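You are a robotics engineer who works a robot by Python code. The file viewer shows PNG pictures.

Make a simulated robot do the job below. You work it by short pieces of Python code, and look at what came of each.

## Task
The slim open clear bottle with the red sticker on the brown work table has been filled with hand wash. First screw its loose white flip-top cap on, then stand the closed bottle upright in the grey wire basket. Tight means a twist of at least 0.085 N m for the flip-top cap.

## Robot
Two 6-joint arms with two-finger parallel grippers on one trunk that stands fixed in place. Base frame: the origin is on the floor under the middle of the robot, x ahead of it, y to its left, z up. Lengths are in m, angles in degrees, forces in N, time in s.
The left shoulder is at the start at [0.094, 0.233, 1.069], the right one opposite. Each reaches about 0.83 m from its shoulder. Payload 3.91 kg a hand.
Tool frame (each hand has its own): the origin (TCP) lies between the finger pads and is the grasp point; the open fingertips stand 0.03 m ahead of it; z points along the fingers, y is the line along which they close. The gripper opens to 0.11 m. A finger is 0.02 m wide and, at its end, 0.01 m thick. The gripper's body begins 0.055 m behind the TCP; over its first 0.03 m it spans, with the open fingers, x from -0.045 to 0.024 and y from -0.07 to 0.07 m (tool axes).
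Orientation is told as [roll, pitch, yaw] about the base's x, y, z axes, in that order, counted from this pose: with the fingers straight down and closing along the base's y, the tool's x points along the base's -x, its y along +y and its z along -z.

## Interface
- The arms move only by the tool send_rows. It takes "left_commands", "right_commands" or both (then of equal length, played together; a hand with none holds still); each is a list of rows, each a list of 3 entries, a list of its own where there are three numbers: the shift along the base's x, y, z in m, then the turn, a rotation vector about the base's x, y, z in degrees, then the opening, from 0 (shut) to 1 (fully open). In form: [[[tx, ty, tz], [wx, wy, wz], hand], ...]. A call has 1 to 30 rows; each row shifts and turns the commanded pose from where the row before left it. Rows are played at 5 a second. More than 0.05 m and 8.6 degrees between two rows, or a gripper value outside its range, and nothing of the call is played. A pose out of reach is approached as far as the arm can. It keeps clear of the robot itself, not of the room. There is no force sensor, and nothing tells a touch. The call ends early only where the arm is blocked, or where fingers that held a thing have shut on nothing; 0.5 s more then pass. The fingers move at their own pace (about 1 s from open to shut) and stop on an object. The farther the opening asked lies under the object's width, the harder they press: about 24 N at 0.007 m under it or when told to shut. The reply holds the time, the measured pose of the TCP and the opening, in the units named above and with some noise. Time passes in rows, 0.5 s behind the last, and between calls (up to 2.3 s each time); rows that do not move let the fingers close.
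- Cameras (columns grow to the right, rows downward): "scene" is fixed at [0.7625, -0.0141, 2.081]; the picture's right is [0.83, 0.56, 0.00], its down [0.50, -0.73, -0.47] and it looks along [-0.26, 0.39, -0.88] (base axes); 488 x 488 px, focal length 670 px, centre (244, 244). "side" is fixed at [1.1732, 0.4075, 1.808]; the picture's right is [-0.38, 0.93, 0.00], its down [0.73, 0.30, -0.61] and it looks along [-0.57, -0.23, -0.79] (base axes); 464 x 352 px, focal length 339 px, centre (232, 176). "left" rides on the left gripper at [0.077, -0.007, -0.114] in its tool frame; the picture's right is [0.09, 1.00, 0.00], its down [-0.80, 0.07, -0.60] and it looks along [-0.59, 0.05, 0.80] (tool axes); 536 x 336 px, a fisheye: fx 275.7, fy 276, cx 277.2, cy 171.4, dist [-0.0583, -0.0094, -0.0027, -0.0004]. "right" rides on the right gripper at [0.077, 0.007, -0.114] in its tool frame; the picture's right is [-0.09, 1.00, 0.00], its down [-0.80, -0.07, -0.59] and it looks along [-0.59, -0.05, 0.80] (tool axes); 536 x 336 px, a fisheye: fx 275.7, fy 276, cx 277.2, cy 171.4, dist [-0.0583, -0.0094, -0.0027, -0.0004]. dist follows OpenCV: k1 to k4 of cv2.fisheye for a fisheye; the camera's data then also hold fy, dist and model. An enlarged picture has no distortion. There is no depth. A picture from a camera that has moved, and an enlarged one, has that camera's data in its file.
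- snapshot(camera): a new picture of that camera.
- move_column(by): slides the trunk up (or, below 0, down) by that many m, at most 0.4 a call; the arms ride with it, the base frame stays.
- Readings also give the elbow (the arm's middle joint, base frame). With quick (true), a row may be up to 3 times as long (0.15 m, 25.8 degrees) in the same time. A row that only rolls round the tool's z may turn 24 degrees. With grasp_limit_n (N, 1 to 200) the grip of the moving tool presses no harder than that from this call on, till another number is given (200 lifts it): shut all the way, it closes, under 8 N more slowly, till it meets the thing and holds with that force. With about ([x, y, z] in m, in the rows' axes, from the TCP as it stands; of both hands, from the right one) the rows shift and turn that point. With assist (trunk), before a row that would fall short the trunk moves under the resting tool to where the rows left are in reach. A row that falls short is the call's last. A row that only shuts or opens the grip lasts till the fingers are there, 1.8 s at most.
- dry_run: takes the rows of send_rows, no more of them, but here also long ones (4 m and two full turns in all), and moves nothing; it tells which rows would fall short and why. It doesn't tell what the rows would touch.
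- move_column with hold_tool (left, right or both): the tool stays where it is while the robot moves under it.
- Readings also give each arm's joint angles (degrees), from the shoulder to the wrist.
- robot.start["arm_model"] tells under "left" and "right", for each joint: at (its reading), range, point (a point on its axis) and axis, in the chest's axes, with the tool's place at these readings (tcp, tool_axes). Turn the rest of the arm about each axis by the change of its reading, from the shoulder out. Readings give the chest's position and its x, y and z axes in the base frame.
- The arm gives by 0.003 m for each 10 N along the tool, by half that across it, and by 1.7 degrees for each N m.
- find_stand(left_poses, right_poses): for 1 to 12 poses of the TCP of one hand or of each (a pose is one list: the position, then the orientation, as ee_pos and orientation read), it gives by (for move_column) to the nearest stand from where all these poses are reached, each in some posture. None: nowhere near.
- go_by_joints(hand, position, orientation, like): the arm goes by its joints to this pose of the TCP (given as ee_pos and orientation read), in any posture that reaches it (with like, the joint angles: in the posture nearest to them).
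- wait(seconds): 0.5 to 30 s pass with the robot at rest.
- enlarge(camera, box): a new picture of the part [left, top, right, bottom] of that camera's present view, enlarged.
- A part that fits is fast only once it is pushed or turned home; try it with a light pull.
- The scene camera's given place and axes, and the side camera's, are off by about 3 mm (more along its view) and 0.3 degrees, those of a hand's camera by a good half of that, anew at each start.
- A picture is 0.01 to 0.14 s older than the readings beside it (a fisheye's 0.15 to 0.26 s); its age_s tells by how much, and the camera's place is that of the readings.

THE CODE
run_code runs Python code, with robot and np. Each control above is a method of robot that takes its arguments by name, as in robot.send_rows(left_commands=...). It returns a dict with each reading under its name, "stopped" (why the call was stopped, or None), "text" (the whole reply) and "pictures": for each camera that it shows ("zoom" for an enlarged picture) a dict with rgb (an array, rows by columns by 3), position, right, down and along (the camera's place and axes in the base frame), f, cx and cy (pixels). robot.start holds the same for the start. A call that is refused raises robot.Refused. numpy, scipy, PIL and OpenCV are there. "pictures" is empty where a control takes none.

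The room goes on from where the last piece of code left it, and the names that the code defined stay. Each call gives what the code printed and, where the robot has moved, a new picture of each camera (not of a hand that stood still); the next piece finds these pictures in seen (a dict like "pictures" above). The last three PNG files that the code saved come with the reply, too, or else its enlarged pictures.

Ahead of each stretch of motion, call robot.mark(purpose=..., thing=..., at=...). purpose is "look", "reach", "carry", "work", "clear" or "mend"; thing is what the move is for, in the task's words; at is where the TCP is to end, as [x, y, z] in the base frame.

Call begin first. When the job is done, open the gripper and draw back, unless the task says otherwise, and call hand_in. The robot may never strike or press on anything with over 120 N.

Request:
begin()

```text
The code runs in /workdir/runs/start0.
t: 0.0
left_ee_pos: [0.2494, 0.3554, 1.1226]
left_orientation: [0.8, -0.2, -0.3]
left_width: 0.1099
left_joint angles: [48.8, 112.1, 0.0, 130.3, -40.5, 110.4, -127.7]
left_elbow: [0.071, 0.5573, 1.1951]
right_ee_pos: [0.4695, -0.6405, 0.9914]
right_orientation: [0.0, 0.1, 0.0]
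right_width: 0.1099
right_joint angles: [-49.3, 140.7, 0.0, 57.4, -22.3, 71.8, 146.2]
right_elbow: [0.2355, -0.4807, 1.2559]
trunk travel left (down, up): [-0.558, 0.382]
chest position: [0.0039, 0.0008, 1.0638]
chest axes: [[1.0, -0.003, -0.0027], [0.003, 1.0, 0.0004], [0.0027, -0.0004, 1.0]]
at 0 s; pictures: scene, right, left, side
```

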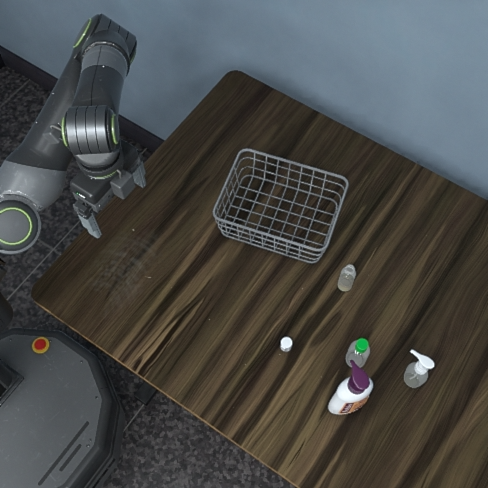

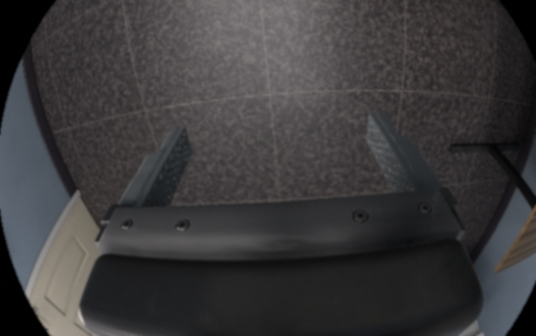

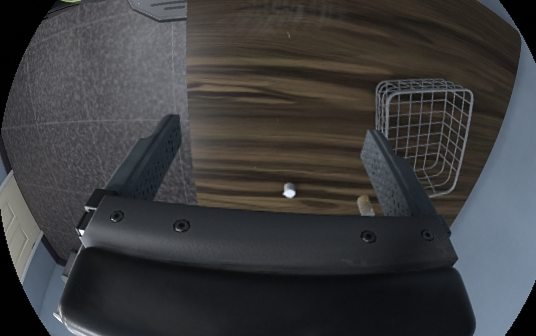

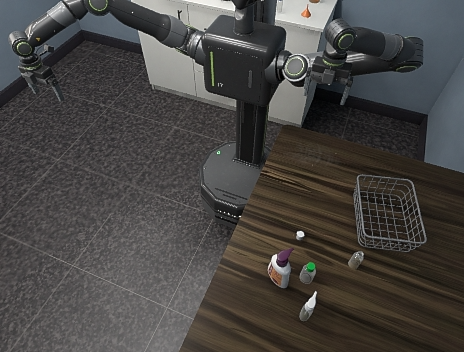

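```python
from PIL import Image
import json
print(robot.start.keys())
print(json.dumps(robot.start['arm_model'],default=lambda a: np.array(a).tolist()))
for k,p in robot.start['pictures'].items():
    print(k,{a:b for a,b in p.items() if a!='rgb'})
z1=robot.enlarge(camera='scene',box=[260,240,450,430])
z2=robot.enlarge(camera='side',box=[250,210,380,340])
for z in (z1,z2):
    print({a:(b if a!='rgb' else b.shape) for a,b in z['pictures']['zoom'].items()})
```

```text
dict_keys(['stopped', 'text', 't', 'left_ee_pos', 'left_orientation', 'left_width', 'left_joint angles', 'left_elbow', 'right_ee_pos', 'right_orientation', 'right_width', 'right_joint angles', 'right_elbow', 'trunk travel left (down, up)', 'chest position', 'chest axes', 'pictures', 'arm_model'])
{"left": {"at": [48.76, 112.13, 0.0, 130.26, -40.47, 110.38, -127.72], "range": [[-66.0, 170.0], [-23.0, 147.0], [0.0, 0.0], [2.0, 144.0], [-164.0, 164.0], [-115.0, 115.0], [-172.0, 172.0]], "point": [[0.0772, 0.1654, 0.0003], [0.0902, 0.2339, 0.0061], [0.0794, 0.3324, 0.0408], [0.0673, 0.5585, 0.1366], [0.1269, 0.501, 0.1829], [0.239, 0.3535, 0.2506], [0.2395, 0.3543, 0.1956]], "axis": [[0.0007, -0.969, -0.247], [0.6573, -0.1857, 0.7303], [0.0, 0.0, 0.0], [0.7465, 0.293, -0.5974], [-0.5682, 0.7479, -0.3432], [0.7926, 0.6095, 0.016], [-0.0095, -0.014, 0.9999]], "slides": [false, false, false, false, false, false, false], "tcp": [0.2408, 0.3562, 0.0607], "tool_axes": [[-0.9999, 0.0029, -0.0094], [0.0028, 0.9999, 0.014], [0.0095, 0.014, -0.9999]]}, "right": {"at": [-49.3, 140.71, 0.0, 57.44, -22.34, 71.85, 146.21], "range": [[-66.0, 170.0], [-23.0, 147.0], [0.0, 0.0], [2.0, 144.0], [-164.0, 164.0], [-115.0, 115.0], [-172.0, 172.0]], "point": [[0.0772, -0.1646, 0.0004], [0.064, -0.2331, 0.0063], [0.1111, -0.3049, 0.0667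], [0.234, -0.4763, 0.193], [0.3081, -0.5347, 0.182], [0.4643, -0.6385, 0.1213], [0.4646, -0.6385, 0.0663]], "axis": [[-0.0007, -0.9688, 0.2478], [-0.654, 0.1878, 0.7328], [0.0, 0.0, 0.0], [0.6094, 0.7048, 0.3632], [0.7925, -0.5265, -0.3079], [0.5538, 0.8326, 0.0017], [0.0042, -0.0007, -1.0]], "slides": [false, false, false, false, false, false, false], "tcp": [0.4651, -0.6386, -0.0687], "tool_axes": [[-1.0, -0.0028, -0.0042], [-0.0028, 1.0, -0.0007], [0.0042, -0.0007, -1.0]]}}
scene {'position': array([ 0.7625, -0.0141,  2.081 ]), 'right': array([0.8273, 0.5618, 0.    ]), 'down': array([ 0.4964, -0.731 , -0.4683]), 'along': array([-0.2631,  0.3874, -0.8836]), 'f': 670.4, 'cx': 244.0, 'cy': 244.0, 'age_s': 0.086}
right {'position': array([ 0.3916, -0.6339,  1.1058]), 'right': array([8.700e-02, 9.962e-01, 2.000e-04]), 'down': array([ 0.8031, -0.0703,  0.5918]), 'along': array([ 0.5895, -0.0513, -0.8061]), 'f': 275.7, 'cx': 277.2, 'cy': 171.4, 'fy': 276.0, 'dist': array([-0.0583, -0.0094, -0.0027, -0.0004]), 'model': 'fisheye', 'age_s': 0.188}
left {'position': array([0.1717, 0.3467, 1.2355]), 'right': array([-0.082 ,  0.9965,  0.0146]), 'down': array([0.7992, 0.057 , 0.5985]), 'along': array([ 0.5955,  0.0607, -0.801 ]), 'f': 275.7, 'cx': 277.2, 'cy': 171.4, 'fy': 276.0, 'dist': array([-0.0583, -0.0094, -0.0027, -0.0004]), 'model': 'fisheye', 'age_s': 0.197}
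side {'position': array([1.1732, 0.4075, 1.808 ]), 'right': array([-0.3774,  0.926 ,  0.    ]), 'down': array([ 0.7318,  0.2983, -0.6128]), 'along': array([-0.5674, -0.2313, -0.7903]), 'f': 338.9, 'cx': 232.0, 'cy': 176.0, 'age_s': 0.083}
{'position': array([ 0.7625, -0.0141,  2.081 ]), 'right': array([0.8273, 0.5618, 0.    ]), 'down': array([ 0.4964, -0.731 , -0.4683]), 'along': array([-0.2631,  0.3874, -0.8836]), 'f': 1721.8, 'cx': -41.1, 'cy': 10.3, 'age_s': 0.086, 'rgb': (488, 488, 3)}
{'position': array([1.1732, 0.4075, 1.808 ]), 'right': array([-0.3774,  0.926 ,  0.    ]), 'down': array([ 0.7318,  0.2983, -0.6128]), 'along': array([-0.5674, -0.2313, -0.7903]), 'f': 917.7, 'cx': 7.3, 'cy': -92.1, 'age_s': 0.083, 'rgb': (352, 464, 3)}
at 0 s; pictures: 002_zoom.png, 003_zoom.png
```

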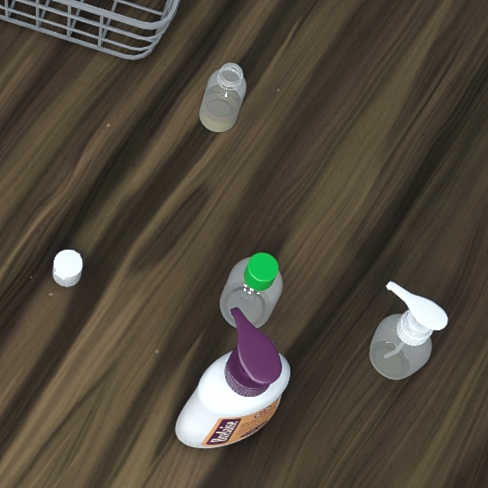

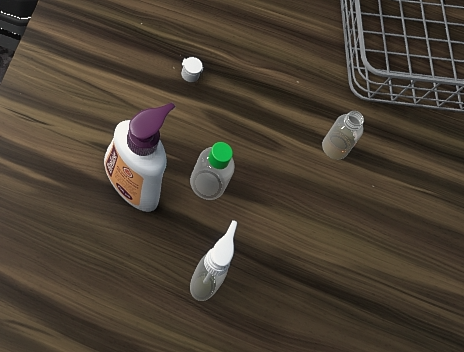

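```python
def zoom(cam,box):
    return robot.enlarge(camera=cam,box=box)['pictures']['zoom']
Z={}
Z['bs']=zoom('scene',[322,254,370,302])
Z['bd']=zoom('side',[332,242,380,278])
Z['cs']=zoom('scene',[266,324,306,364])
Z['cd']=zoom('side',[280,220,320,250])
def mont(keys,name,sc=1.5):
    ims=[Image.fromarray(Z[k]['rgb']) for k in keys]
    W=sum(i.width for i in ims);H=max(i.height for i in ims)
    M=Image.new('RGB',(W,H));x=0
    for i in ims: M.paste(i,(x,0));x+=i.width
    M.save(name)
mont(['bs','bd'],'b.png');mont(['cs','cd'],'c.png')
for k in Z: print(k,Z[k]['f'],Z[k]['cx'],Z[k]['cy'],Z[k]['rgb'].shape)
```

```text
bs 6815.6 -793.0 -101.7 (488, 488, 3)
bd 3276.3 -966.7 -636.0 (352, 464, 3)
cs 8178.7 -268.4 -976.0 (488, 488, 3)
cd 3931.6 -556.8 -508.4 (352, 464, 3)
at 0 s; pictures: b.png, c.png
```

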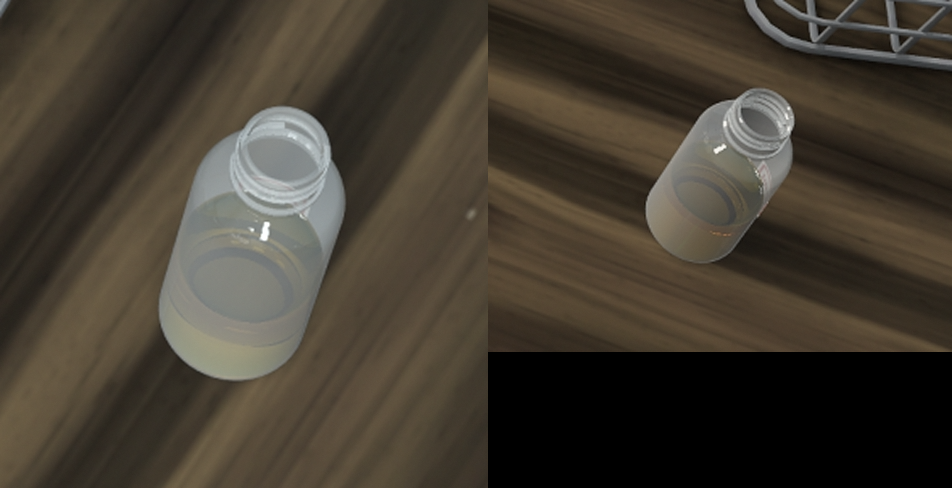

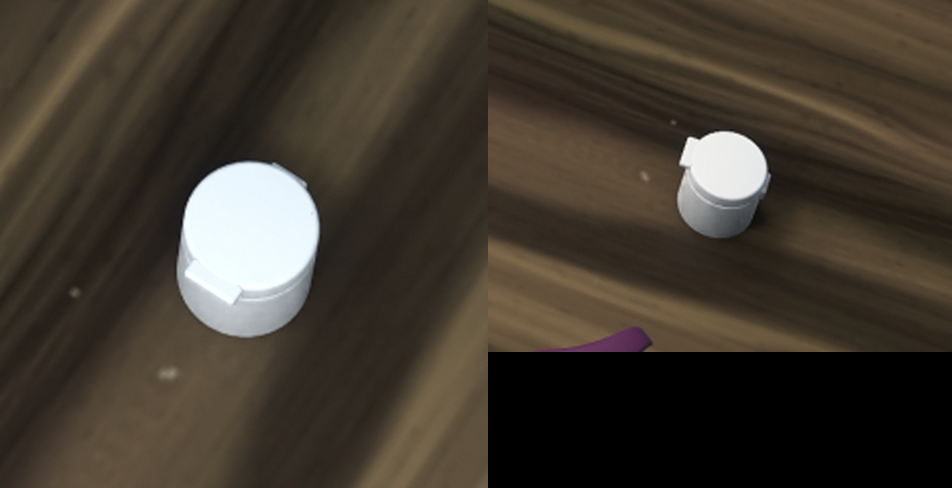

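```python
import cv2
def ray(p,u,v):
    if p.get('model')=='fisheye':
        K=np.array([[p['f'],0,p['cx']],[0,p['fy'],p['cy']],[0,0,1.]])
        x,y=cv2.fisheye.undistortPoints(np.array([[[u,v]]],float),K,np.array(p['dist'],float))[0,0]
    else:
        x=(u-p['cx'])/p['f'];y=(v-p['cy'])/p.get('fy',p['f'])
    d=np.array(p['along'])+x*np.array(p['right'])+y*np.array(p['down'])
    return np.array(p['position']),d/np.linalg.norm(d)
def proj(p,X):
    X=np.atleast_2d(X)-np.array(p['position'])
    c=np.stack([X@p['right'],X@p['down'],X@p['along']],1)
    if p.get('model')=='fisheye':
        K=np.array([[p['f'],0,p['cx']],[0,p['fy'],p['cy']],[0,0,1.]])
        return cv2.fisheye.projectPoints(c[None],np.zeros(3),np.zeros(3),K,np.array(p['dist'],float))[0][0]
    return np.stack([p['cx']+p['f']*c[:,0]/c[:,2],p['cy']+p.get('fy',p['f'])*c[:,1]/c[:,2]],1)
def tri(*rs):
    A=np.zeros((3,3));b=np.zeros(3)
    for o,d in rs:
        M=np.eye(3)-np.outer(d,d);A+=M;b+=M@o
    X=np.linalg.solve(A,b)
    return X,[round(float(np.linalg.norm(np.cross(X-o,d))),4) for o,d in rs]
def onz(r,z):
    o,d=r;return o+d*(z-o[2])/d[2]
np.set_printoptions(precision=4,suppress=True)
print('mouth',tri(ray(Z['bs'],285,147),ray(Z['bd'],764-488,114)))
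print('bottom',tri(ray(Z['bs'],234,314),ray(Z['bd'],697-488,218)))
print('captop',tri(ray(Z['cs'],251,223),ray(Z['cd'],729-488,164)))
print('capbot',tri(ray(Z['cs'],245,274),ray(Z['cd'],717-488,204)))
S=robot.start['pictures']['scene'];D=robot.start['pictures']['side'];L0=robot.start['pictures']['left']
print('table corner',tri(ray(S,31,297),ray(D,281,125)))
print('left cam cap', ray(L0,289,191))
Z['ks']=zoom('scene',[200,130,360,290])
Z['kd']=zoom('side',[330,165,450,256])
mont(['ks','kd'],'k.png')
Z['l1']=zoom('left',[255,165,385,230])
mont(['l1'],'l.png')
```

```text
mouth (array([0.6058, 0.6051, 0.8376]), [0.0015, 0.0015])
bottom (array([0.6058, 0.606 , 0.7564]), [0.0007, 0.0007])
captop (array([0.5747, 0.4173, 0.7771]), [0.0013, 0.0013])
capbot (array([0.575 , 0.4175, 0.7526]), [0.001, 0.001])
table corner (array([0.0686, 0.1979, 0.7601]), [0.006, 0.006])
left cam cap (array([0.1717, 0.3467, 1.2355]), array([ 0.6467,  0.1072, -0.7552]))
at 0 s; pictures: k.png, l.png
```

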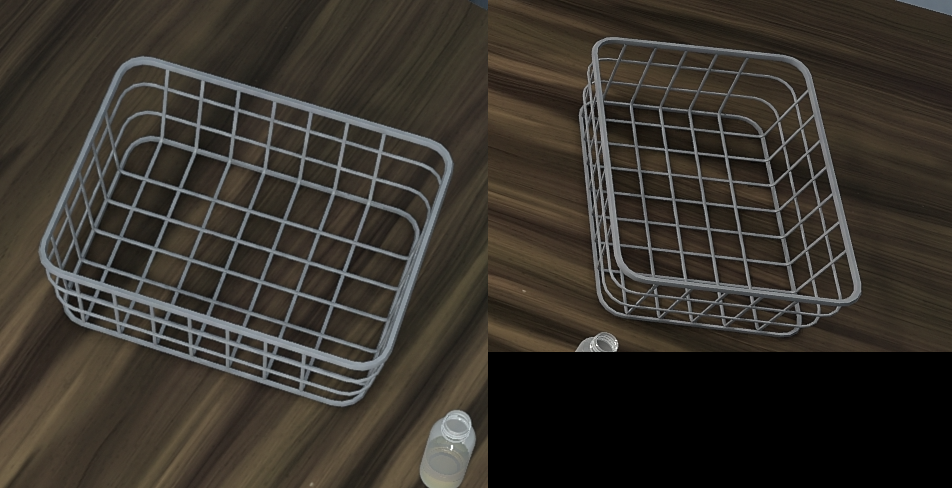

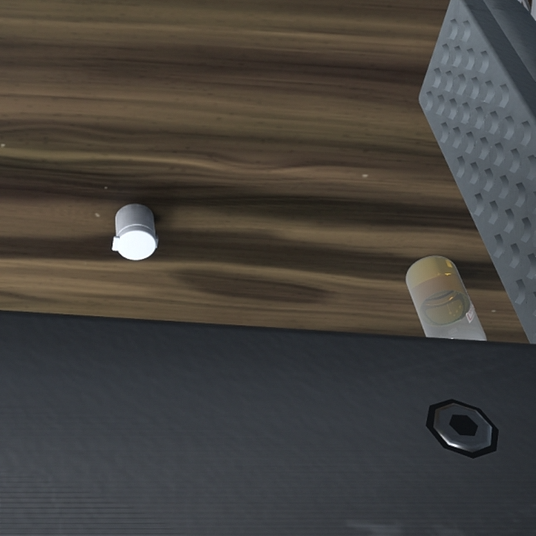

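```python
from scipy.spatial.transform import Rotation as Rot
from scipy.optimize import least_squares
print('captop3',tri(ray(Z['cs'],251,223),ray(Z['cd'],729-488,164),ray(Z['l1'],137.5,245)))
print('crumb a',tri(ray(Z['cs'],168,374),ray(Z['cd'],644-488,176),ray(Z['l1'],97,215)))
print('crumb b',tri(ray(Z['cs'],75,293),ray(Z['cd'],673.5-488,122.5),ray(Z['l1'],106,187.5)))
for uv in [(31,297),(160,392),(297,488),(235,69),(488,198)]: print('S edge',uv,onz(ray(S,*uv),0.752))
for uv in [(187,20),(189,100),(196,200)]: print('L edge',uv,onz(ray(L0,*uv),0.752))
for uv in [(281,125),(230,243),(181,351)]: print('D edge',uv,onz(ray(D,*uv),0.752))
a=z1['pictures']['zoom'];b=z2['pictures']['zoom']
print('green top',tri(ray(a,263,267),ray(b,222,151)))
print('purple tip',tri(ray(a,235,310),ray(b,173,105)))
print('white tip',tri(ray(a,390,285),ray(b,234,222)))
print('basket rim',[tri(ray(Z['ks'],*p),ray(Z['kd'],q[0]-488,q[1])) for p,q in [((127,62),(806,63)),((448,152),(853,298)),((374,364),(626,274)),((45,262),(598,42))]])
AM=robot.start['arm_model']
R0=np.diag([-1.,1,-1])
def Rof(o): return Rot.from_euler('xyz',o,degrees=True).as_matrix()@R0
def oof(R): return Rot.from_matrix(R@R0.T).as_euler('xyz',degrees=True)
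def fk(h,q,chest=None,pts=False):
    m=AM[h];R=np.eye(3);t=np.zeros(3);P=[]
    for i in range(7):
        p=np.array(m['point'][i]);P.append(R@p+t)
        ax=np.array(m['axis'][i])
        if np.linalg.norm(ax)<.5: continue
        Ri=Rot.from_rotvec(ax/np.linalg.norm(ax)*np.radians(q[i]-m['at'][i])).as_matrix()
        t=R@(p-Ri@p)+t;R=R@Ri
    c=np.array(robot.start['chest position']) if chest is None else chest
    C=np.array(robot.start['chest axes']).T
    X=c+C@(R@np.array(m['tcp'])+t);RT=C@R@np.array(m['tool_axes']).T
    if pts: return X,RT,[c+C@p for p in P]
    return X,RT
idx=[0,1,3,4,5,6]
def ik(h,X,R,q0,chest=None):
    def f(v):
        q=np.zeros(7);q[idx]=v;x,r=fk(h,q,chest)
        return np.r_[x-X,0.2*Rot.from_matrix(r@R.T).as_rotvec()]
    s=least_squares(f,np.array(q0,float)[idx]);q=np.zeros(7);q[idx]=s.x
    return q.round(1),round(float(np.linalg.norm(s.fun)),4)
print(fk('left',robot.start['left_joint angles']))
ql=robot.start['left_joint angles']
for nm,X,y in [('bottle',[.606,.605,.82],0),('bottle hi',[.606,.605,.92],0),('work',[.42,.25,.82],0),('work2',[.42,.25,.86],0),('cap',[.575,.417,.786],90),('basket',[.42,.62,.86],0)]:
    print(nm,ik('left',np.array(X),Rof([0,0,y]),ql))
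```

```text
captop3 (array([0.574 , 0.4171, 0.7756]), [0.0019, 0.001, 0.001])
crumb a (array([0.5734, 0.3945, 0.7512]), [0.002, 0.0009, 0.0014])
crumb b (array([0.5524, 0.3978, 0.7509]), [0.0019, 0.0008, 0.0013])
S edge (31, 297) [0.0599 0.204  0.752 ]
S edge (160, 392) [0.4162 0.1955 0.752 ]
S edge (297, 488) [0.741  0.1949 0.752 ]
S edge (235, 69) [0.0577 0.9821 0.752 ]
S edge (488, 198) [0.7687 0.988  0.752 ]
L edge (187, 20) [0.2115 0.1978 0.752 ]
L edge (189, 100) [0.3715 0.1989 0.752 ]
L edge (196, 200) [0.6329 0.1911 0.752 ]
D edge (281, 125) [0.0658 0.1922 0.752 ]
D edge (230, 243) [0.686  0.2015 0.752 ]
D edge (181, 351) [1.0466 0.2008 0.752 ]
green top (array([0.7075, 0.4731, 0.8489]), [0.001, 0.001])
purple tip (array([0.7098, 0.408 , 0.916 ]), [0.0008, 0.0008])
white tip (array([0.7921, 0.5006, 0.8804]), [0.0009, 0.0009])
basket rim [(array([0.2498, 0.7314, 0.8313]), [0.0007, 0.0007]), (array([0.4933, 0.7842, 0.8437]), [0.0033, 0.0033]), (array([0.5364, 0.6114, 0.8361]), [0.0024, 0.0024]), (array([0.3046, 0.5486, 0.8415]), [0.002, 0.002])]
(array([0.2459, 0.3563, 1.1239]), array([[-0.9999,  0.0063,  0.0074],
       [ 0.0063,  0.9999,  0.0151],
       [-0.0073,  0.0151, -0.9999]]))
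bottle (array([  59.5,   48.2,    0. ,   25.4, -151.2,   96.5, -209.4]), 0.0)
bottle hi (array([  67.7,   51.4,    0. ,   28.2, -154. ,  107.2, -209.5]), 0.0)
work (array([  26.7,   14.7,    0. ,  125. , -151.2,  148.4, -154.8]), 0.0)
work2 (array([  32.7,   17.6,    0. ,  126.2, -138.9,  153.5, -143.7]), 0.0)
cap (array([  37.7,   35.5,    0. ,   78. , -145.4,  116.7,  -87.4]), 0.0)
basket (array([  11.6,   79.1,    0. ,   82.3, -102. ,   99.7, -184.6]), 0.0)
at 0 s; pictures: none, as the robot has not moved
```

```python
rng=np.random.default_rng(0)
CH0=np.array(robot.start['chest position'])
def allik(h,X,R,dz=0,n=25):
    rg=np.array(AM[h]['range']);out=[]
    for i in range(n):
        q0=rng.uniform(rg[:,0],rg[:,1]+1e-9)
        q,e=ik(h,np.array(X),R,q0,CH0+[0,0,dz])
        q=(q+180)%360-180
        if e<1e-3 and np.all(q[:6]>=rg[:6,0]) and np.all(q[:6]<=rg[:6,1]) and not any(np.abs(q-o).max()<2 for o in out): out.append(q)
    return out
def Rside(az,tilt):
    a=np.radians(az);t=np.radians(tilt)
    z=np.array([np.cos(a)*np.cos(t),np.sin(a)*np.cos(t),-np.sin(t)])
    x=np.array([np.cos(a)*np.sin(t),np.sin(a)*np.sin(t),np.cos(t)])
    return np.stack([x,np.cross(z,x),z],1)
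for dz in (0,0.1,0.18):
    print('dz',dz)
    for nm,X,y in [('bottle',[.606,.605,.82],0),('bottle hi',[.606,.605,.89],0),('work',[.42,.25,.82],0),('work2',[.42,.25,.89],0),('work3',[.5,.25,.89],0),('cap',[.575,.417,.786],0),('basket',[.42,.65,.95],0)]:
        print(' ',nm,allik('left',X,Rof([0,0,y]),dz,12))
    for az in (90,70):
        print('  R',az,allik('right',[.45,.245,.787],Rside(az,0),dz,15))
```

```text
dz 0
  bottle [array([  59.5,   48.2,    0. ,   25.4, -151.2,   96.5,  150.6]), array([ 59.5,  48.2,   0. ,  25.4,  28.9, -96.6, -29.4])]
  bottle hi [array([  64.3,   50.6,    0. ,   28.9, -152.4,  104.7,  151.1]), array([  64.2,   50.6,    0. ,   29. ,   27.6, -104.7,  -28.9])]
  work []
  work2 []
  work3 []
  cap []
  basket [array([-40.4, 129.8,   0. ,  70.4, 142.2, -65.8, -27.1]), array([  22.5,   84.2,    0. ,   74.2, -100.7,  109.6,  169.2]), array([  22.5,   84.2,    0. ,   74.2,   79.4, -109.6,  -10.8]), array([-40.5, 129.8,   0. ,  70.3, -37.8,  65.8, 152.9])]
  R 90 []
  R 70 []
dz 0.1
  bottle []
  bottle hi [array([ 59.3,  46.9,   0. ,  20.6,  28.4, -91.6, -30.7]), array([  59.3,   46.9,    0. ,   20.5, -151.6,   91.5,  149.3])]
  work []
  work2 []
  work3 []
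  cap [array([  32.5,   30.4,    0. ,   69.1,   28.4, -103.3,   -2.3]), array([  32.5,   30.3,    0. ,   69.1, -151.6,  103.3,  177.7])]
  basket [array([  13.2,   77.6,    0. ,   75.2, -104.8,   99.3,  168.8]), array([-61.5, 136.1,   0. ,  70.5, 159.7, -49.4, -37.1]), array([-61.5, 136.1,   0. ,  70.4, -20.2,  49.4, 142.9]), array([ 13.2,  77.6,   0. ,  75.2,  75.2, -99.3, -11.2])]
  R 90 []
  R 70 []
dz 0.18
  bottle []
  bottle hi []
  work []
  work2 []
  work3 []
  cap [array([ 31.6,  26.4,   0. ,  56.4,  24.5, -90.3,  -6.6]), array([  31.6,   26.4,    0. ,   56.4, -155.5,   90.3,  173.4])]
  basket [array([ 10.8,  69.4,   0. ,  71.9,  67.5, -93.8, -14.1]), array([  10.8,   69.4,    0. ,   71.9, -112.5,   93.8,  165.9])]
  R 90 []
  R 70 []
at 0 s; pictures: none, as the robot has not moved
```

```python
def rotm(ax,a):
    x,y,z=ax;c=np.cos(a);s=np.sin(a);C=1-c
    return np.array([[c+x*x*C,x*y*C-z*s,x*z*C+y*s],[y*x*C+z*s,c+y*y*C,y*z*C-x*s],[z*x*C-y*s,z*y*C+x*s,c+z*z*C]])
MM={}
for h in AM:
    m=AM[h];ax=np.array(m['axis'])[idx];ax/=np.linalg.norm(ax,axis=1)[:,None]
    MM[h]=dict(ax=ax,p=np.array(m['point'])[idx],at=np.array(m['at'])[idx],rg=np.array(m['range'])[idx],tcp=np.array(m['tcp']),RT=Rot.from_matrix(np.array(m['tool_axes']).T).as_matrix())
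CA=Rot.from_matrix(np.array(robot.start['chest axes']).T).as_matrix()
def fk6(h,q,dz=0):
    m=MM[h];R=CA.copy();t=CH0+[0,0,dz];P=[];A=[]
    for i in range(6):
        p=m['p'][i];P.append(R@p+t);A.append(R@m['ax'][i])
        Ri=rotm(m['ax'][i],np.radians(q[i]-m['at'][i]))
        t=R@(p-Ri@p)+t;R=R@Ri
    return R@m['tcp']+t,R@m['RT'],np.array(P),np.array(A)
def ik6(h,X,R,q0,dz=0,it=40):
    q=np.array(q0,float)
    for k in range(it):
        x,r,P,A=fk6(h,q,dz)
        e=np.r_[X-x,0.25*cv2.Rodrigues(R@r.T)[0].ravel()]
        if np.linalg.norm(e)<1e-5: break
        J=np.r_[np.cross(A,x-P).T,0.25*A.T]
        d=np.linalg.solve(J.T@J+1e-5*np.eye(6),J.T@e)
        mx=np.abs(d).max()
        if mx>0.6: d*=0.6/mx
        q+=np.degrees(d)
    return q,np.linalg.norm(e)
def all6(h,X,R,dz=0,n=20,slack=0):
    rg=MM[h]['rg'];out=[]
    for i in range(n):
        q,e=ik6(h,np.array(X),R,rng.uniform(rg[:,0],rg[:,1]),dz)
        q=(q+180)%360-180
        for qq in (q,(np.r_[q[:3],q[3]+180,-q[4],q[5]+180]+180)%360-180):
            if e<1e-3 and np.all(qq[:5]>=rg[:5,0]-slack) and np.all(qq[:5]<=rg[:5,1]+slack) and not any(np.abs(qq-o).max()<3 for o in out): out.append(qq.round(0))
    return out
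for dz in (0,0.1,0.2,0.3):
    print('dz',dz)
    for X in ([.35,.25],[.45,.25],[.55,.25],[.62,.25]):
        print('  L',X,[q for q in all6('left',X+[.86],Rof([0,0,0]),dz,10,20) if q[4]>0])
for dz in (-0.1,0,0.1,0.2):
    print('dz',dz)
    for X in ([.35,.25],[.45,.25],[.55,.25]):
        for az in (90,60):
            print('  R',X,az,[q for q in all6('right',X+[.787],Rside(az,0),dz,10,30) if q[4]>0])
```

```text
dz 0
  L [0.35, 0.25] []
  L [0.45, 0.25] []
  L [0.55, 0.25] []
  L [0.62, 0.25] [array([  53.,   16.,   78., -160.,  129., -168.])]
dz 0.1
  L [0.35, 0.25] []
  L [0.45, 0.25] []
  L [0.55, 0.25] [array([  35.,   12.,   93., -164.,  126., -169.])]
  L [0.62, 0.25] [array([  45.,   13.,   73., -165.,  116., -172.])]
dz 0.2
  L [0.35, 0.25] [array([  -1.,    4.,  123., -176.,  122., -178.])]
  L [0.45, 0.25] [array([  13.,    7.,  105., -172.,  118., -174.])]
  L [0.55, 0.25] [array([  28.,    9.,   83., -170.,  110., -174.])]
  L [0.62, 0.25] [array([  40.,   10.,   62., -169.,  101., -175.])]
dz 0.3
  L [0.35, 0.25] [array([  -6.,    1.,  107., -178.,  101.,  179.])]
  L [0.45, 0.25] [array([   9.,    5.,   90., -175.,   99., -177.])]
  L [0.55, 0.25] [array([  26.,    7.,   66., -172.,   92., -176.])]
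  L [0.62, 0.25] [array([  41.,    8.,   40., -170.,   80., -177.])]
dz -0.1
  R [0.35, 0.25] 90 []
  R [0.35, 0.25] 60 []
  R [0.45, 0.25] 90 [array([  20.,  -42.,   85., -133.,   82.,  -74.])]
  R [0.45, 0.25] 60 []
  R [0.55, 0.25] 90 [array([  43.,  -26.,   61., -112.,   67.,  -75.])]
  R [0.55, 0.25] 60 [array([  23.,  -43.,   80., -142.,   49.,  -71.])]
dz 0
  R [0.35, 0.25] 90 []
  R [0.35, 0.25] 60 []
  R [0.45, 0.25] 90 [array([  17.,  -36.,   71., -124.,   75.,  -89.])]
  R [0.45, 0.25] 60 []
  R [0.55, 0.25] 90 [array([  43.,  -23.,   42., -101.,   64.,  -96.])]
  R [0.55, 0.25] 60 [array([  21.,  -36.,   65., -123.,   41.,  -90.])]
dz 0.1
  R [0.35, 0.25] 90 [array([  -3.,  -39.,   70., -128.,   78., -109.])]
  R [0.35, 0.25] 60 []
  R [0.45, 0.25] 90 [array([  22.,  -28.,   48., -109.,   67., -107.])]
  R [0.45, 0.25] 60 [array([   0.,  -40.,   64., -113.,   46., -117.])]
  R [0.55, 0.25] 90 []
  R [0.55, 0.25] 60 [array([  28.,  -29.,   39.,  -87.,   36., -124.]), array([  66.,  -28.,  -25.,  -28.,   54., -168.])]
dz 0.2
  R [0.35, 0.25] 90 [array([  12.,  -28.,   37., -106.,   66., -129.])]
  R [0.35, 0.25] 60 [array([  -7.,  -36.,   48.,  -93.,   49., -147.])]
  R [0.45, 0.25] 90 []
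  R [0.45, 0.25] 60 [array([  20.,  -29.,   24.,  -67.,   43., -155.])]
  R [0.55, 0.25] 90 []
  R [0.55, 0.25] 60 []
at 0 s; pictures: none, as the robot has not moved
```

```python
def marg(h,q,n=6):
    rg=MM[h]['rg'];return float(np.min(np.minimum(q-rg[:,0],rg[:,1]-q)[:n]))
res=[]
for y in (0.12,0.16,0.20,0.23,0.25):
    best=[]
    for x in np.arange(.30,.68,.04):
        for dz in (0.05,0.1,0.15,0.2,0.25):
            ok=99;qs=[]
            for zz in (.85,.885):
                q,e=ik6('left',np.array([x,y,zz]),Rof([0,0,0]),[20,7,90,-170,110,-170],dz)
                ok=min(ok,marg('left',q,5) if e<1e-3 else -99);qs.append(q)
            if ok<-3: continue
            for az in (60,75,90,105):
                for tl in (0,10):
                    q,e=ik6('right',np.array([x,y,.787]),Rside(az,tl),[25,-20,55,-110,65,-100],dz)
                    if e<1e-3: best.append((round(min(ok,marg('right',q),q[2]-12),1),round(x,2),dz,az,tl,q.round(0),qs[1].round(0)))
    best.sort(key=lambda a:-a[0])
    print('y',y)
    for b_ in best[:5]: print('  ',b_)
```

```text
y 0.12
y 0.16
y 0.2
y 0.23
y 0.25
at 0 s; pictures: none, as the robot has not moved
```

```python
for y in (0.25,0.2,0.15,0.1,0.05):
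  for x in (.35,.45,.55):
    print(x,y,ik6('left',np.array([x,y,.86]),Rof([0,0,0]),[20,7,90,-170,110,-170],0.2)[0].round(0), ik6('left',np.array([x,y,.86]),Rof([0,0,0]),[20,7,90,10,-110,10],0.2)[0].round(0))
```

```text
0.35 0.25 [  -1.    4.  123. -176.  122. -178.] [  -1.    4.  123.    4. -122.    2.]
0.45 0.25 [  13.    7.  105. -172.  118. -174.] [  13.    7.  105.    8. -118.    6.]
0.55 0.25 [  28.    9.   83. -170.  110. -174.] [  28.    9.   83.   10. -110.    6.]
0.35 0.2 [  -2.  -10.  123. -192.  121. -187.] [  -2.  -10.  123.  -12. -121.   -7.]
0.45 0.2 [  14.   -3.  105. -183.  118. -177.] [  14.   -3.  105.   -3. -118.    3.]
0.55 0.2 [  29.    2.   82. -176.  110. -173.] [  29.    2.   82.    4. -110.    7.]
0.35 0.15 [  -3.  -24.  121. -207.  115. -194.] [  -3.  -24.  121.  -27. -115.  -14.]
0.45 0.15 [  14.  -12.  103. -193.  117. -179.] [  14.  -12.  103.  -13. -117.    1.]
0.55 0.15 [  30.   -5.   81. -182.  110. -171.] [  30.   -5.   81.   -2. -110.    9.]
0.35 0.1 [  -6.  -37.  117. -219.  106. -198.] [  -6.  -37.  117.  -39. -106.  -18.]
0.45 0.1 [  14.  -21.  100. -202.  114. -180.] [  14.  -21.  100.  -22. -114.   -0.]
0.55 0.1 [  32.  -11.   78. -188.  108. -169.] [  32.  -11.   78.   -8. -108.   11.]
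0.35 0.05 [ -10.  -50.  112. -229.   95. -199.] [-10. -50. 112. -49. -95. -19.]
0.45 0.05 [  15.  -29.   96. -209.  109. -179.] [  15.  -29.   96.  -29. -109.    1.]
0.55 0.05 [  34.  -16.   73. -192.  106. -166.] [  34.  -16.   73.  -12. -106.   14.]
at 0 s; pictures: none, as the robot has not moved
```

```python
for y in (0.08,0.12,0.16,0.20,0.23,0.25,0.28):
    best=[]
    for x in np.arange(.26,.68,.04):
        for dz in (0.05,0.1,0.15,0.2,0.25,0.3):
            ok=99;qs=[]
            for zz in (.85,.88):
                q,e=ik6('left',np.array([x,y,zz]),Rof([0,0,0]),[20,7,90,10,-110,10],dz)
                ok=min(ok,marg('left',q,5) if e<1e-3 else -99);qs.append(q)
            if ok<-3: continue
            for az in (45,60,75,90,105,120):
                for tl in (0,10):
                    q,e=ik6('right',np.array([x,y,.787]),Rside(az,tl),[25,-20,55,-110,65,-100],dz)
                    if e<1e-3: best.append((round(min(ok,marg('right',q),q[2]-12),1),round(float(x),2),dz,az,tl,q.round(0),qs[1].round(0)))
    best.sort(key=lambda a:-a[0])
    print('y',y)
    for b_ in best[:6]: print('  ',*b_)
```

```text
y 0.08
   9.6 0.66 0.15 45 10 [  33.  -13.   38.  -84.   28. -113.] [  57.   -5.   47.    3. -101.   17.]
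   9.4 0.54 0.25 60 10 [  25.  -12.   29.  -78.   46. -132.] [  29.  -14.   74.  -10. -103.   11.]
   8.9 0.62 0.2 45 10 [  29.  -14.   33.  -71.   30. -130.] [  46.   -8.   57.   -1. -101.   16.]
   8.0 0.66 0.15 45 0 [  39.  -12.   20.  -49.   39. -146.] [  57.   -5.   47.    3. -101.   17.]
   7.7 0.58 0.2 45 0 [  23.  -15.   34.  -57.   40. -145.] [  39.  -11.   70.   -6. -107.   14.]
   7.7 0.58 0.2 60 10 [  26.  -12.   39.  -89.   45. -116.] [  39.  -11.   70.   -6. -107.   14.]
y 0.12
   6.6 0.66 0.15 45 10 [  38.  -16.   28.  -71.   25. -126.] [  54.   -1.   51.    5. -103.   14.]
   6.2 0.5 0.25 75 10 [  30.  -13.   18.  -84.   56. -134.] [  21.  -12.   87.  -11. -108.    6.]
   6.2 0.62 0.2 45 10 [  36.  -17.   20.  -54.   30. -147.] [  44.   -4.   60.    1. -103.   13.]
   6.1 0.58 0.2 60 10 [  30.  -15.   31.  -84.   42. -123.] [  37.   -6.   73.   -2. -109.   12.]
   6.0 0.5 0.25 60 10 [  17.  -17.   37.  -85.   44. -130.] [  21.  -12.   87.  -11. -108.    6.]
   5.6 0.46 0.25 60 0 [  14.  -17.   32.  -71.   54. -145.] [  14.  -16.   96.  -16. -109.    2.]
y 0.16
   4.3 0.34 0.3 90 10 [  16.  -18.   22. -100.   64. -140.] [  -9.  -19.  111.  -19. -101.   -9.]
   4.1 0.38 0.3 75 10 [  15.  -19.   24.  -88.   54. -144.] [  -2.  -15.  105.  -15. -103.   -4.]
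   3.7 0.46 0.25 75 10 [  22.  -18.   29.  -93.   53. -129.] [  14.   -9.   98.   -9. -111.    2.]
   3.4 0.46 0.25 60 0 [  23.  -20.   16.  -61.   54. -158.] [  14.   -9.   98.   -9. -111.    2.]
   3.2 0.5 0.25 60 10 [  23.  -20.   25.  -76.   41. -140.] [  20.   -6.   89.   -6. -109.    6.]
   3.1 0.66 0.1 45 0 [  41.  -20.   26.  -53.   29. -144.] [  55.    4.   59.    9. -112.   12.]
y 0.2
   1.0 0.34 0.25 90 0 [  16.  -22.   24.  -96.   68. -140.] [  -6.  -11.  120.  -12. -114.   -7.]
   0.8 0.34 0.25 105 10 [  21.  -22.   26. -114.   72. -128.] [  -6.  -11.  120.  -12. -114.   -7.]
   0.5 0.3 0.3 90 10 [  12.  -22.   23. -103.   60. -142.] [ -15.  -13.  117.  -12. -102.   -9.]
   0.5 0.38 0.25 90 10 [  17.  -22.   32. -108.   62. -127.] [   1.   -8.  114.   -8. -115.   -3.]
   0.4 0.3 0.25 105 0 [  23.  -22.   12. -102.   76. -142.] [ -13.  -14.  126.  -15. -112.  -12.]
   0.3 0.38 0.25 75 0 [  15.  -23.   25.  -83.   59. -146.] [   1.   -8.  114.   -8. -115.   -3.]
y 0.23
   -1.0 0.38 0.25 90 10 [  25.  -24.   18. -100.   57. -135.] [   1.   -1.  114.   -1. -115.    0.]
   -1.8 0.42 0.25 75 10 [  23.  -25.   20.  -88.   47. -140.] [   7.    1.  107.    1. -114.    2.]
   -2.3 0.26 0.25 105 0 [  16.  -25.   19. -108.   73. -141.] [ -19.   -8.  131.   -7. -112.  -10.]
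   -2.5 0.3 0.25 90 0 [  11.  -26.   26. -100.   66. -142.] [ -12.   -5.  126.   -5. -114.   -6.]
   -2.8 0.26 0.3 90 10 [   8.  -26.   22. -105.   57. -146.] [ -21.   -7.  122.   -6. -101.   -9.]
   -3.3 0.34 0.25 75 0 [   9.  -26.   27.  -86.   57. -149.] [  -5.   -3.  120.   -3. -115.   -3.]
y 0.25
   -3.3 0.3 0.25 90 0 [  19.  -26.   11.  -91.   63. -151.] [ -12.    1.  126.    1. -115.   -2.]
   -4.1 0.34 0.25 75 0 [  19.  -27.   11.  -75.   56. -160.] [  -5.    2.  120.    3. -115.    0.]
   -4.2 0.3 0.25 105 10 [  20.  -27.   21. -115.   66. -132.] [ -12.    1.  126.    1. -115.   -2.]
   -4.6 0.34 0.25 90 10 [  15.  -28.   28. -109.   57. -131.] [  -5.    2.  120.    3. -115.    0.]
   -5.4 0.26 0.25 90 0 [   4.  -28.   29. -104.   65. -144.] [ -19.   -1.  131.   -0. -113.   -5.]
   -5.4 0.38 0.25 75 10 [  14.  -28.   28.  -96.   46. -138.] [   1.    4.  114.    4. -115.    2.]
y 0.28
   -7.9 0.26 0.25 105 10 [  16.  -31.   21. -119.   62. -134.] [ -19.    9.  130.   10. -112.    2.]
   -8.3 0.3 0.25 90 10 [  11.  -31.   28. -112.   54. -135.] [ -12.    9.  125.   10. -114.    3.]
   -8.8 0.26 0.25 75 0 [   2.  -32.   23.  -87.   55. -161.] [ -19.    9.  130.   10. -112.    2.]
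   -9.0 0.34 0.25 75 10 [  10.  -32.   27.  -97.   44. -143.] [  -5.   10.  120.   11. -114.    4.]
   -9.7 0.38 0.25 60 10 [  17.  -33.   16.  -62.   36. -168.] [   1.   11.  113.   12. -114.    5.]
   -10.6 0.26 0.25 90 10 [  -0.  -34.   38. -120.   57. -134.] [ -19.    9.  130.   10. -112.    2.]
at 0 s; pictures: none, as the robot has not moved
```

```python
tab=onz(ray(Z['cs'],211,283),.7765)-onz(ray(Z['cs'],251,223),.7765);print('tab',tab,np.degrees(np.arctan2(tab[1],tab[0])))
tab=onz(ray(Z['cd'],688-488,151),.7765)-onz(ray(Z['cd'],729-488,164),.7765);print('tab',tab,np.degrees(np.arctan2(tab[1],tab[0])))
for x,y,az in [(.58,.06,55),(.58,.06,60),(.60,.06,50),(.56,.05,60),(.58,.03,55)]:
    print(x,y,az)
    print('  R',ik6('right',np.array([x,y,.80]),Rside(az,0),[25,-20,55,-110,65,-100],.2)[0].round(0), ik6('right',np.array([x,y,.80])-.09*Rside(az,0)[:,2],Rside(az,0),[25,-20,55,-110,65,-100],.2)[0].round(0))
    print('  L',[ik6('left',np.array([x,y,z]),Rof([0,0,0]),[20,7,90,10,-110,10],.2)[0].round(0) for z in (.83,.86,.90)])
qL0=np.array(robot.start['left_joint angles'])[idx];qR0=np.array(robot.start['right_joint angles'])[idx]
qL1,e=ik6('left',np.array([.600,.600,.93]),Rof([0,0,10]),[60,48,25,29,-100,-20],0);print(qL1,e)
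for s in np.linspace(0,1,11):
    x,r,P,A=fk6('left',qL0+s*(qL1-qL0));print(x,r[:,2])
Rr=Rside(55,0)
qR1,e=ik6('right',np.array([.58,.06,.60])-.1*Rr[:,2],Rr,[25,-20,55,-110,65,-100],0);print(qR1,e)
for qq in (qR1,np.r_[qR1[:3],qR1[3]+180,-qR1[4],qR1[5]+180]):
  print(qq)
  for s in np.linspace(0,1,11):
    x,r,P,A=fk6('right',qR0+s*(qq-qR0));print(x,r[:,2])
print(oof(Rr))
print(robot.find_stand(left_poses=[[.58,.06,.83,0,0,-35],[.58,.06,.9,0,0,145],[.574,.417,.786,0,0,90],[.40,.67,.86,0,0,0],[.40,.6,.97,0,0,0]],right_poses=[[.58,.06,.80]+list(oof(Rr))])['text'])
```

```text
tab [ 0.0001 -0.0126  0.    ] -89.42616936217486
tab [ 0.0004 -0.0123  0.    ] -88.15945249034633
0.58 0.06 55
  R [  24.  -11.   38.  -71.   48. -130.] [  10.   -6.   59.  -79.   53. -117.]
  L [array([ 38., -12.,  60.,  -7., -97.,  15.]), array([  39.,  -13.,   65.,   -7., -103.,   15.]), array([  40.,  -13.,   70.,   -7., -110.,   15.])]
0.58 0.06 60
  R [  27.   -9.   33.  -71.   53. -129.] [  13.   -4.   55.  -79.   58. -117.]
  L [array([ 38., -12.,  60.,  -7., -97.,  15.]), array([  39.,  -13.,   65.,   -7., -103.,   15.]), array([  40.,  -13.,   70.,   -7., -110.,   15.])]
0.6 0.06 50
  R [  27.  -11.   33.  -63.   44. -137.] [  10.   -7.   58.  -77.   48. -120.]
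  L [array([ 42., -11.,  53.,  -5., -94.,  17.]), array([  43.,  -11.,   59.,   -5., -100.,   16.]), array([  44.,  -11.,   64.,   -4., -107.,   16.])]
0.56 0.05 60
  R [  21.   -9.   43.  -77.   53. -124.] [   9.   -3.   60.  -80.   59. -115.]
  L [array([ 35., -15.,  65., -10., -99.,  15.]), array([  36.,  -15.,   70.,  -10., -105.,   14.]), array([  37.,  -16.,   75.,  -11., -111.,   14.])]
0.58 0.03 55
  R [  22.   -8.   42.  -72.   50. -126.] [   9.   -3.   60.  -77.   54. -116.]
  L [array([ 40., -15.,  56.,  -9., -95.,  18.]), array([  41.,  -15.,   61.,   -9., -101.,   18.]), array([  42.,  -16.,   67.,   -9., -108.,   17.])]
[  65.3833   52.0946   34.2454   28.3016 -110.9263  -17.328 ] 3.8997309567757733e-07
[0.2459 0.3563 1.1239] [ 0.0074  0.0151 -0.9999]
[0.3042 0.292  1.1797] [ 0.1885 -0.5252 -0.8299]
[0.3551 0.2684 1.2811] [ 0.3199 -0.8714 -0.372 ]
[0.4016 0.3083 1.3928] [ 0.4123 -0.89    0.1947]
[0.4498 0.4091 1.4721] [ 0.4936 -0.5806  0.6475]
[0.5032 0.5427 1.4855] [ 0.5817 -0.0756  0.8099]
[0.5586 0.6671 1.422 ] [0.6627 0.4179 0.6215]
[0.6061 0.7431 1.2976] [0.6887 0.7073 0.1593]
[0.6327 0.7503 1.1479] [ 0.6007  0.6943 -0.3963]
[0.6301 0.6938 1.0147] [ 0.3643  0.4114 -0.8355]
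[0.6  0.6  0.93] [ 0.  0. -1.]
[   8.3763   -5.2695   60.9117  -79.0196   53.4688 -116.3147] 8.540729867096617e-07
[   8.3763   -5.2695   60.9117  -79.0196   53.4688 -116.3147]
[ 0.4671 -0.6394  0.9937] [ 0.0031 -0.0006 -1.    ]
[ 0.4071 -0.6975  0.9663] [ 0.1168  0.0754 -0.9903]
[ 0.353  -0.73    0.9106] [ 0.2256  0.1576 -0.9614]
[ 0.314  -0.7334  0.8336] [ 0.3276  0.246  -0.9122]
[ 0.2965 -0.7055  0.7455] [ 0.4203  0.3393 -0.8416]
[ 0.3028 -0.6464  0.6583] [ 0.5004  0.4353 -0.7485]
[ 0.3314 -0.5581  0.5844] [ 0.5638  0.5306 -0.6329]
[ 0.3769 -0.4446  0.5348] [ 0.6063  0.6213 -0.4964]
[ 0.4309 -0.312   0.5183] [ 0.6239  0.7027 -0.342 ]
[ 0.483  -0.1682  0.5397] [ 0.6135  0.7702 -0.1745]
[ 0.5226 -0.0219  0.6   ] [ 0.5736  0.8192 -0.    ]
[  8.3763  -5.2695  60.9117 100.9804 -53.4688  63.6853]
[ 0.4671 -0.6394  0.9937] [ 0.0031 -0.0006 -1.    ]
[ 0.4671 -0.6853  0.9852] [ 0.4327  0.1392 -0.8907]
[ 0.455  -0.7409  0.9719] [ 0.7628  0.1002 -0.6388]
[ 0.4257 -0.7972  0.9326] [ 0.9157 -0.0901 -0.3916]
[ 0.3877 -0.8327  0.8519] [ 0.9007 -0.3307 -0.2819]
[ 0.359  -0.8217  0.7326] [ 0.7966 -0.4876 -0.3574]
[ 0.357  -0.7451  0.5996] [ 0.6991 -0.454  -0.5524]
[ 0.3875 -0.6011  0.4921] [ 0.6626 -0.2027 -0.721 ]
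[ 0.4402 -0.4085  0.4477] [ 0.6734  0.1944 -0.7132]
[ 0.4929 -0.2024  0.486 ] [ 0.666   0.5896 -0.457 ]
[ 0.5225 -0.0218  0.5999] [ 0.5734  0.8193 -0.    ]
solution.py:74: UserWarning: Gimbal lock detected. Setting third angle to zero since it is not possible to uniquely determine all angles.
[125.  90.   0.]
by: None
at 0 s; pictures: scene, side
```

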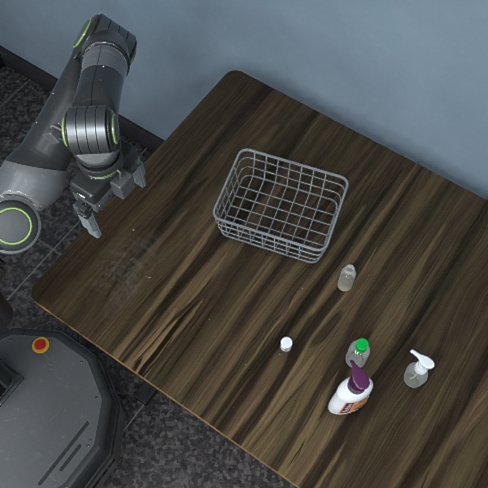

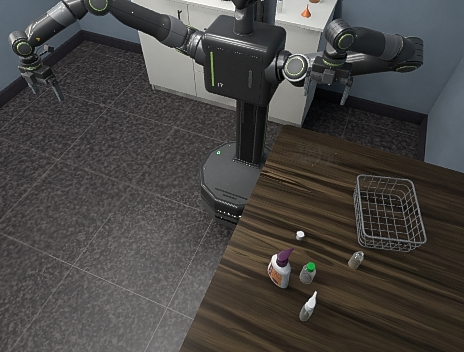

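```python
import warnings;warnings.filterwarnings('ignore')
print(Rof([125,90,0])-Rr)
for p in [[.58,.06,.83,0,0,-35],[.58,.06,.9,0,0,145],[.574,.417,.786,0,0,90],[.40,.67,.86,0,0,0],[.40,.6,.97,0,0,0],[.606,.605,.82,0,0,10],[.606,.605,.93,0,0,10]]:
    print(p,robot.find_stand(left_poses=[p])['text'])
for X,az,tl in [([.58,.06,.80],55,0),([.58,.06,.80],55,5),([.56,.05,.80],60,5),([.52,-.02,.80],55,5),([.52,-.1,.80],55,5)]:
    print(X,az,tl,robot.find_stand(right_poses=[X+list(oof(Rside(az,tl)))])['text'])
```

```text
[[-0. -0.  0.]
 [ 0.  0. -0.]
 [-0.  0. -0.]]
[0.58, 0.06, 0.83, 0, 0, -35] by: 0.1
[0.58, 0.06, 0.9, 0, 0, 145] by: 0.2
[0.574, 0.417, 0.786, 0, 0, 90] by: 0.1
[0.4, 0.67, 0.86, 0, 0, 0] by: 0.0
[0.4, 0.6, 0.97, 0, 0, 0] by: 0.0
[0.606, 0.605, 0.82, 0, 0, 10] by: None
[0.606, 0.605, 0.93, 0, 0, 10] by: None
[0.58, 0.06, 0.8] 55 0 by: -0.3
[0.58, 0.06, 0.8] 55 5 by: -0.3
[0.56, 0.05, 0.8] 60 5 by: -0.2
[0.52, -0.02, 0.8] 55 5 by: 0.0
[0.52, -0.1, 0.8] 55 5 by: 0.0
at 0 s; pictures: scene, side
```

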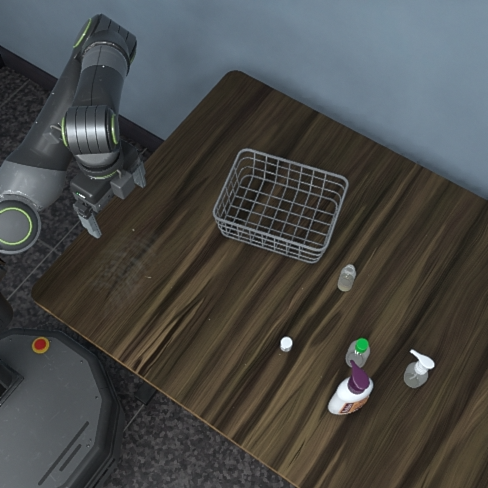

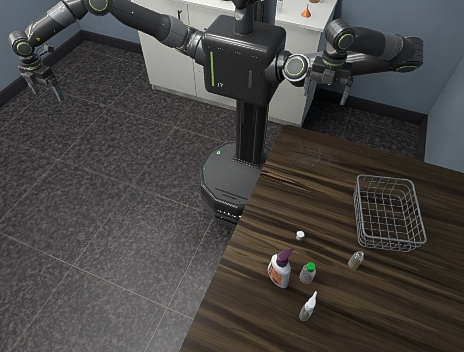

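```python
import time
cur=robot.start
def pose(h): return np.array(cur[h+'_ee_pos']),Rof(cur[h+'_orientation'])
def legs(h,wps,g=1.0,start=None):
    X,R=pose(h) if start is None else start;rows=[]
    for X2,R2 in wps:
        X2=np.array(X2,float)
        rows.append([(X2-X).tolist(),Rot.from_matrix(R2@R.T).as_rotvec(degrees=True).tolist(),g]);X,R=X2,R2
    return rows
t0=time.time()
r=robot.dry_run(left_commands=legs('left',[([.45,.52,.98],Rof([0,0,30])),([.606,.605,.93],Rof([0,0,60])),([.606,.605,.82],Rof([0,0,60]))]))
print(r['text'],r.keys(),time.time()-t0)
r=robot.dry_run(right_commands=legs('right',[([.45,-.5,.75],Rside(10,70)),([.45,-.3,.65],Rside(30,30)),([.52,-.02,.60],Rr),([.58,.06,.60],Rr)]))
print(r['text'],time.time()-t0)
```

```text
left hand would fall short: row 1, 2, 3 (row 1: the arm can't take that pose from this posture; short by 0.282 m and 29.0 degrees; another posture of the arm reaches the last pose; with assist the robot looks for a place from which the rows are in reach) dict_keys(['stopped', 'text', 'left hand would fall short', 'pictures']) 0.3923196792602539
right hand would fall short: row 1, 2, 3, 4 (row 1: joint 6 at its end (1 is at the shoulder); short by 0.234 m and 142.0 degrees; another posture of the arm reaches the last pose; with assist the robot looks for a place from which the rows are in reach) 0.809187650680542
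at 0 s; pictures: scene, side
```

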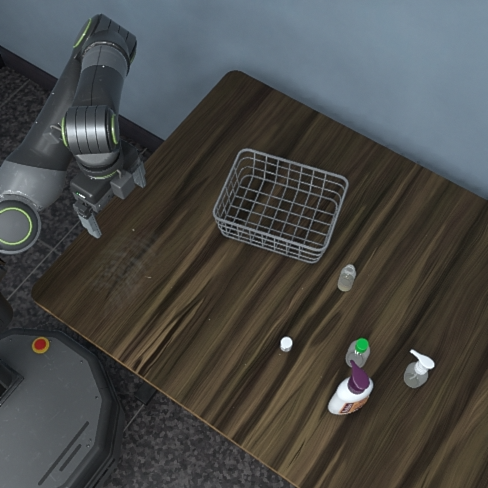

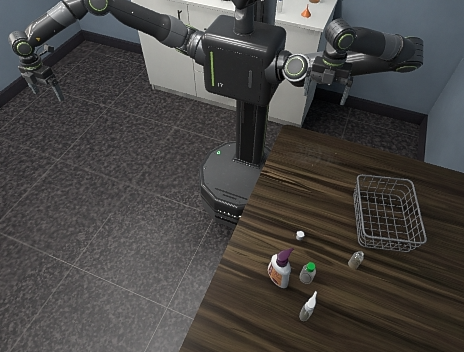

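```python
def probe(h,X,R):
    t=robot.dry_run(**{h+'_commands':legs(h,[(X,R)])})['text']
    return t[t.find('degrees;')+8:t.find('; with assist')] if 'degrees;' in t else t
for X,y in [([.58,.06,.63],-35),([.58,.06,.70],145),([.58,.03,.63],-35),([.58,.0,.66],-35),([.58,-.04,.66],-35),([.606,.605,.93],10),([.606,.605,.82],10),([.615,.612,.82],10),([.574,.417,.586],90),([.40,.67,.66],0)]:
    print('L',X,y,probe('left',X,Rof([0,0,y])))
for X,az in [([.58,.06,.60],55),([.58,.09,.60],55),([.58,.12,.60],55),([.58,.15,.60],55)]:
    print('R',X,az,probe('right',X,Rside(az,0)))
from scipy.optimize import minimize
def jpath(h,qs,dz=0,n=12):
    return np.array([fk6(h,a+s*(b-a),dz)[0] for a,b in zip(qs[:-1],qs[1:]) for s in np.linspace(0,1,n)])
def plen(P): return np.linalg.norm(np.diff(P,axis=0),axis=1).sum()
def dev(P):
    d=P[-1]-P[0];s=np.clip((P-P[0])@d/(d@d),0,1);return np.linalg.norm(P-P[0]-np.outer(s,d),axis=1).max()
for h,a_,b_ in [('left',qL0,qL1),('right',qR0,qR1),('right',qR0,np.r_[qR1[:3],qR1[3]+180,-qR1[4],qR1[5]+180])]:
    f=lambda q: plen(jpath(h,[a_,q,b_]))+0.0008*(np.linalg.norm(q-a_)+np.linalg.norm(q-b_))
    s=minimize(lambda v:f(v*50),(a_+b_)/100,bounds=MM[h]['rg']*.96/50,method='L-BFGS-B');q=s.x*50
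    print(h,q.round(0),'direct',plen(jpath(h,[a_,b_])),dev(jpath(h,[a_,b_])),'via',plen(jpath(h,[a_,q,b_])),dev(jpath(h,[a_,q])),dev(jpath(h,[q,b_])),fk6(h,q)[0],fk6(h,q)[1][:,2])
```

```text
L [0.58, 0.06, 0.63] -35  another posture of the arm reaches the last pose
L [0.58, 0.06, 0.7] 145  another posture of the arm reaches the last pose
L [0.58, 0.03, 0.63] -35  another posture of the arm reaches the last pose
L [0.58, 0.0, 0.66] -35  another posture of the arm reaches the last pose
L [0.58, -0.04, 0.66] -35  the last pose is in reach with the trunk moved by 0.1 m
L [0.606, 0.605, 0.93] 10  another posture of the arm reaches the last pose
L [0.606, 0.605, 0.82] 10  another posture of the arm reaches the last pose
L [0.615, 0.612, 0.82] 10  the last pose is in reach with the trunk moved by -0.05 m
L [0.574, 0.417, 0.586] 90  another posture of the arm reaches the last pose
L [0.4, 0.67, 0.66] 0  another posture of the arm reaches the last pose
R [0.58, 0.06, 0.6] 55  another posture of the arm reaches the last pose
R [0.58, 0.09, 0.6] 55  the last pose is in reach with the trunk moved by -0.5 m
R [0.58, 0.12, 0.6] 55  the last pose is in reach with the trunk moved by -0.55 m
R [0.58, 0.15, 0.6] 55  no clear posture reaches the last pose from here
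left [-12.  58.  99.  24.  71. -88.] direct 1.3611064181160373 0.46691836332660974 via 0.8693541114189326 0.08177341895168931 0.12241052058202732 [0.4046 0.419  0.9803] [ 0.3631 -0.5554  0.7481]
right [  2.  84.  91. -50.  80.  24.] direct 1.1713278990434908 0.3425640325288144 via 0.8716485771839202 0.06991564274140578 0.1118502603400483 [ 0.4299 -0.4567  0.9064] [ 0.1837  0.7165 -0.673 ]
right [ -9.  35. 110. 100.  25.  94.] direct 1.3727786468362362 0.4186304854772536 via 0.8194017155898716 0.04626878344995652 0.103398091646013 [ 0.5101 -0.448   0.8607] [ 0.9197 -0.2454  0.3065]
at 0 s; pictures: scene, side
```

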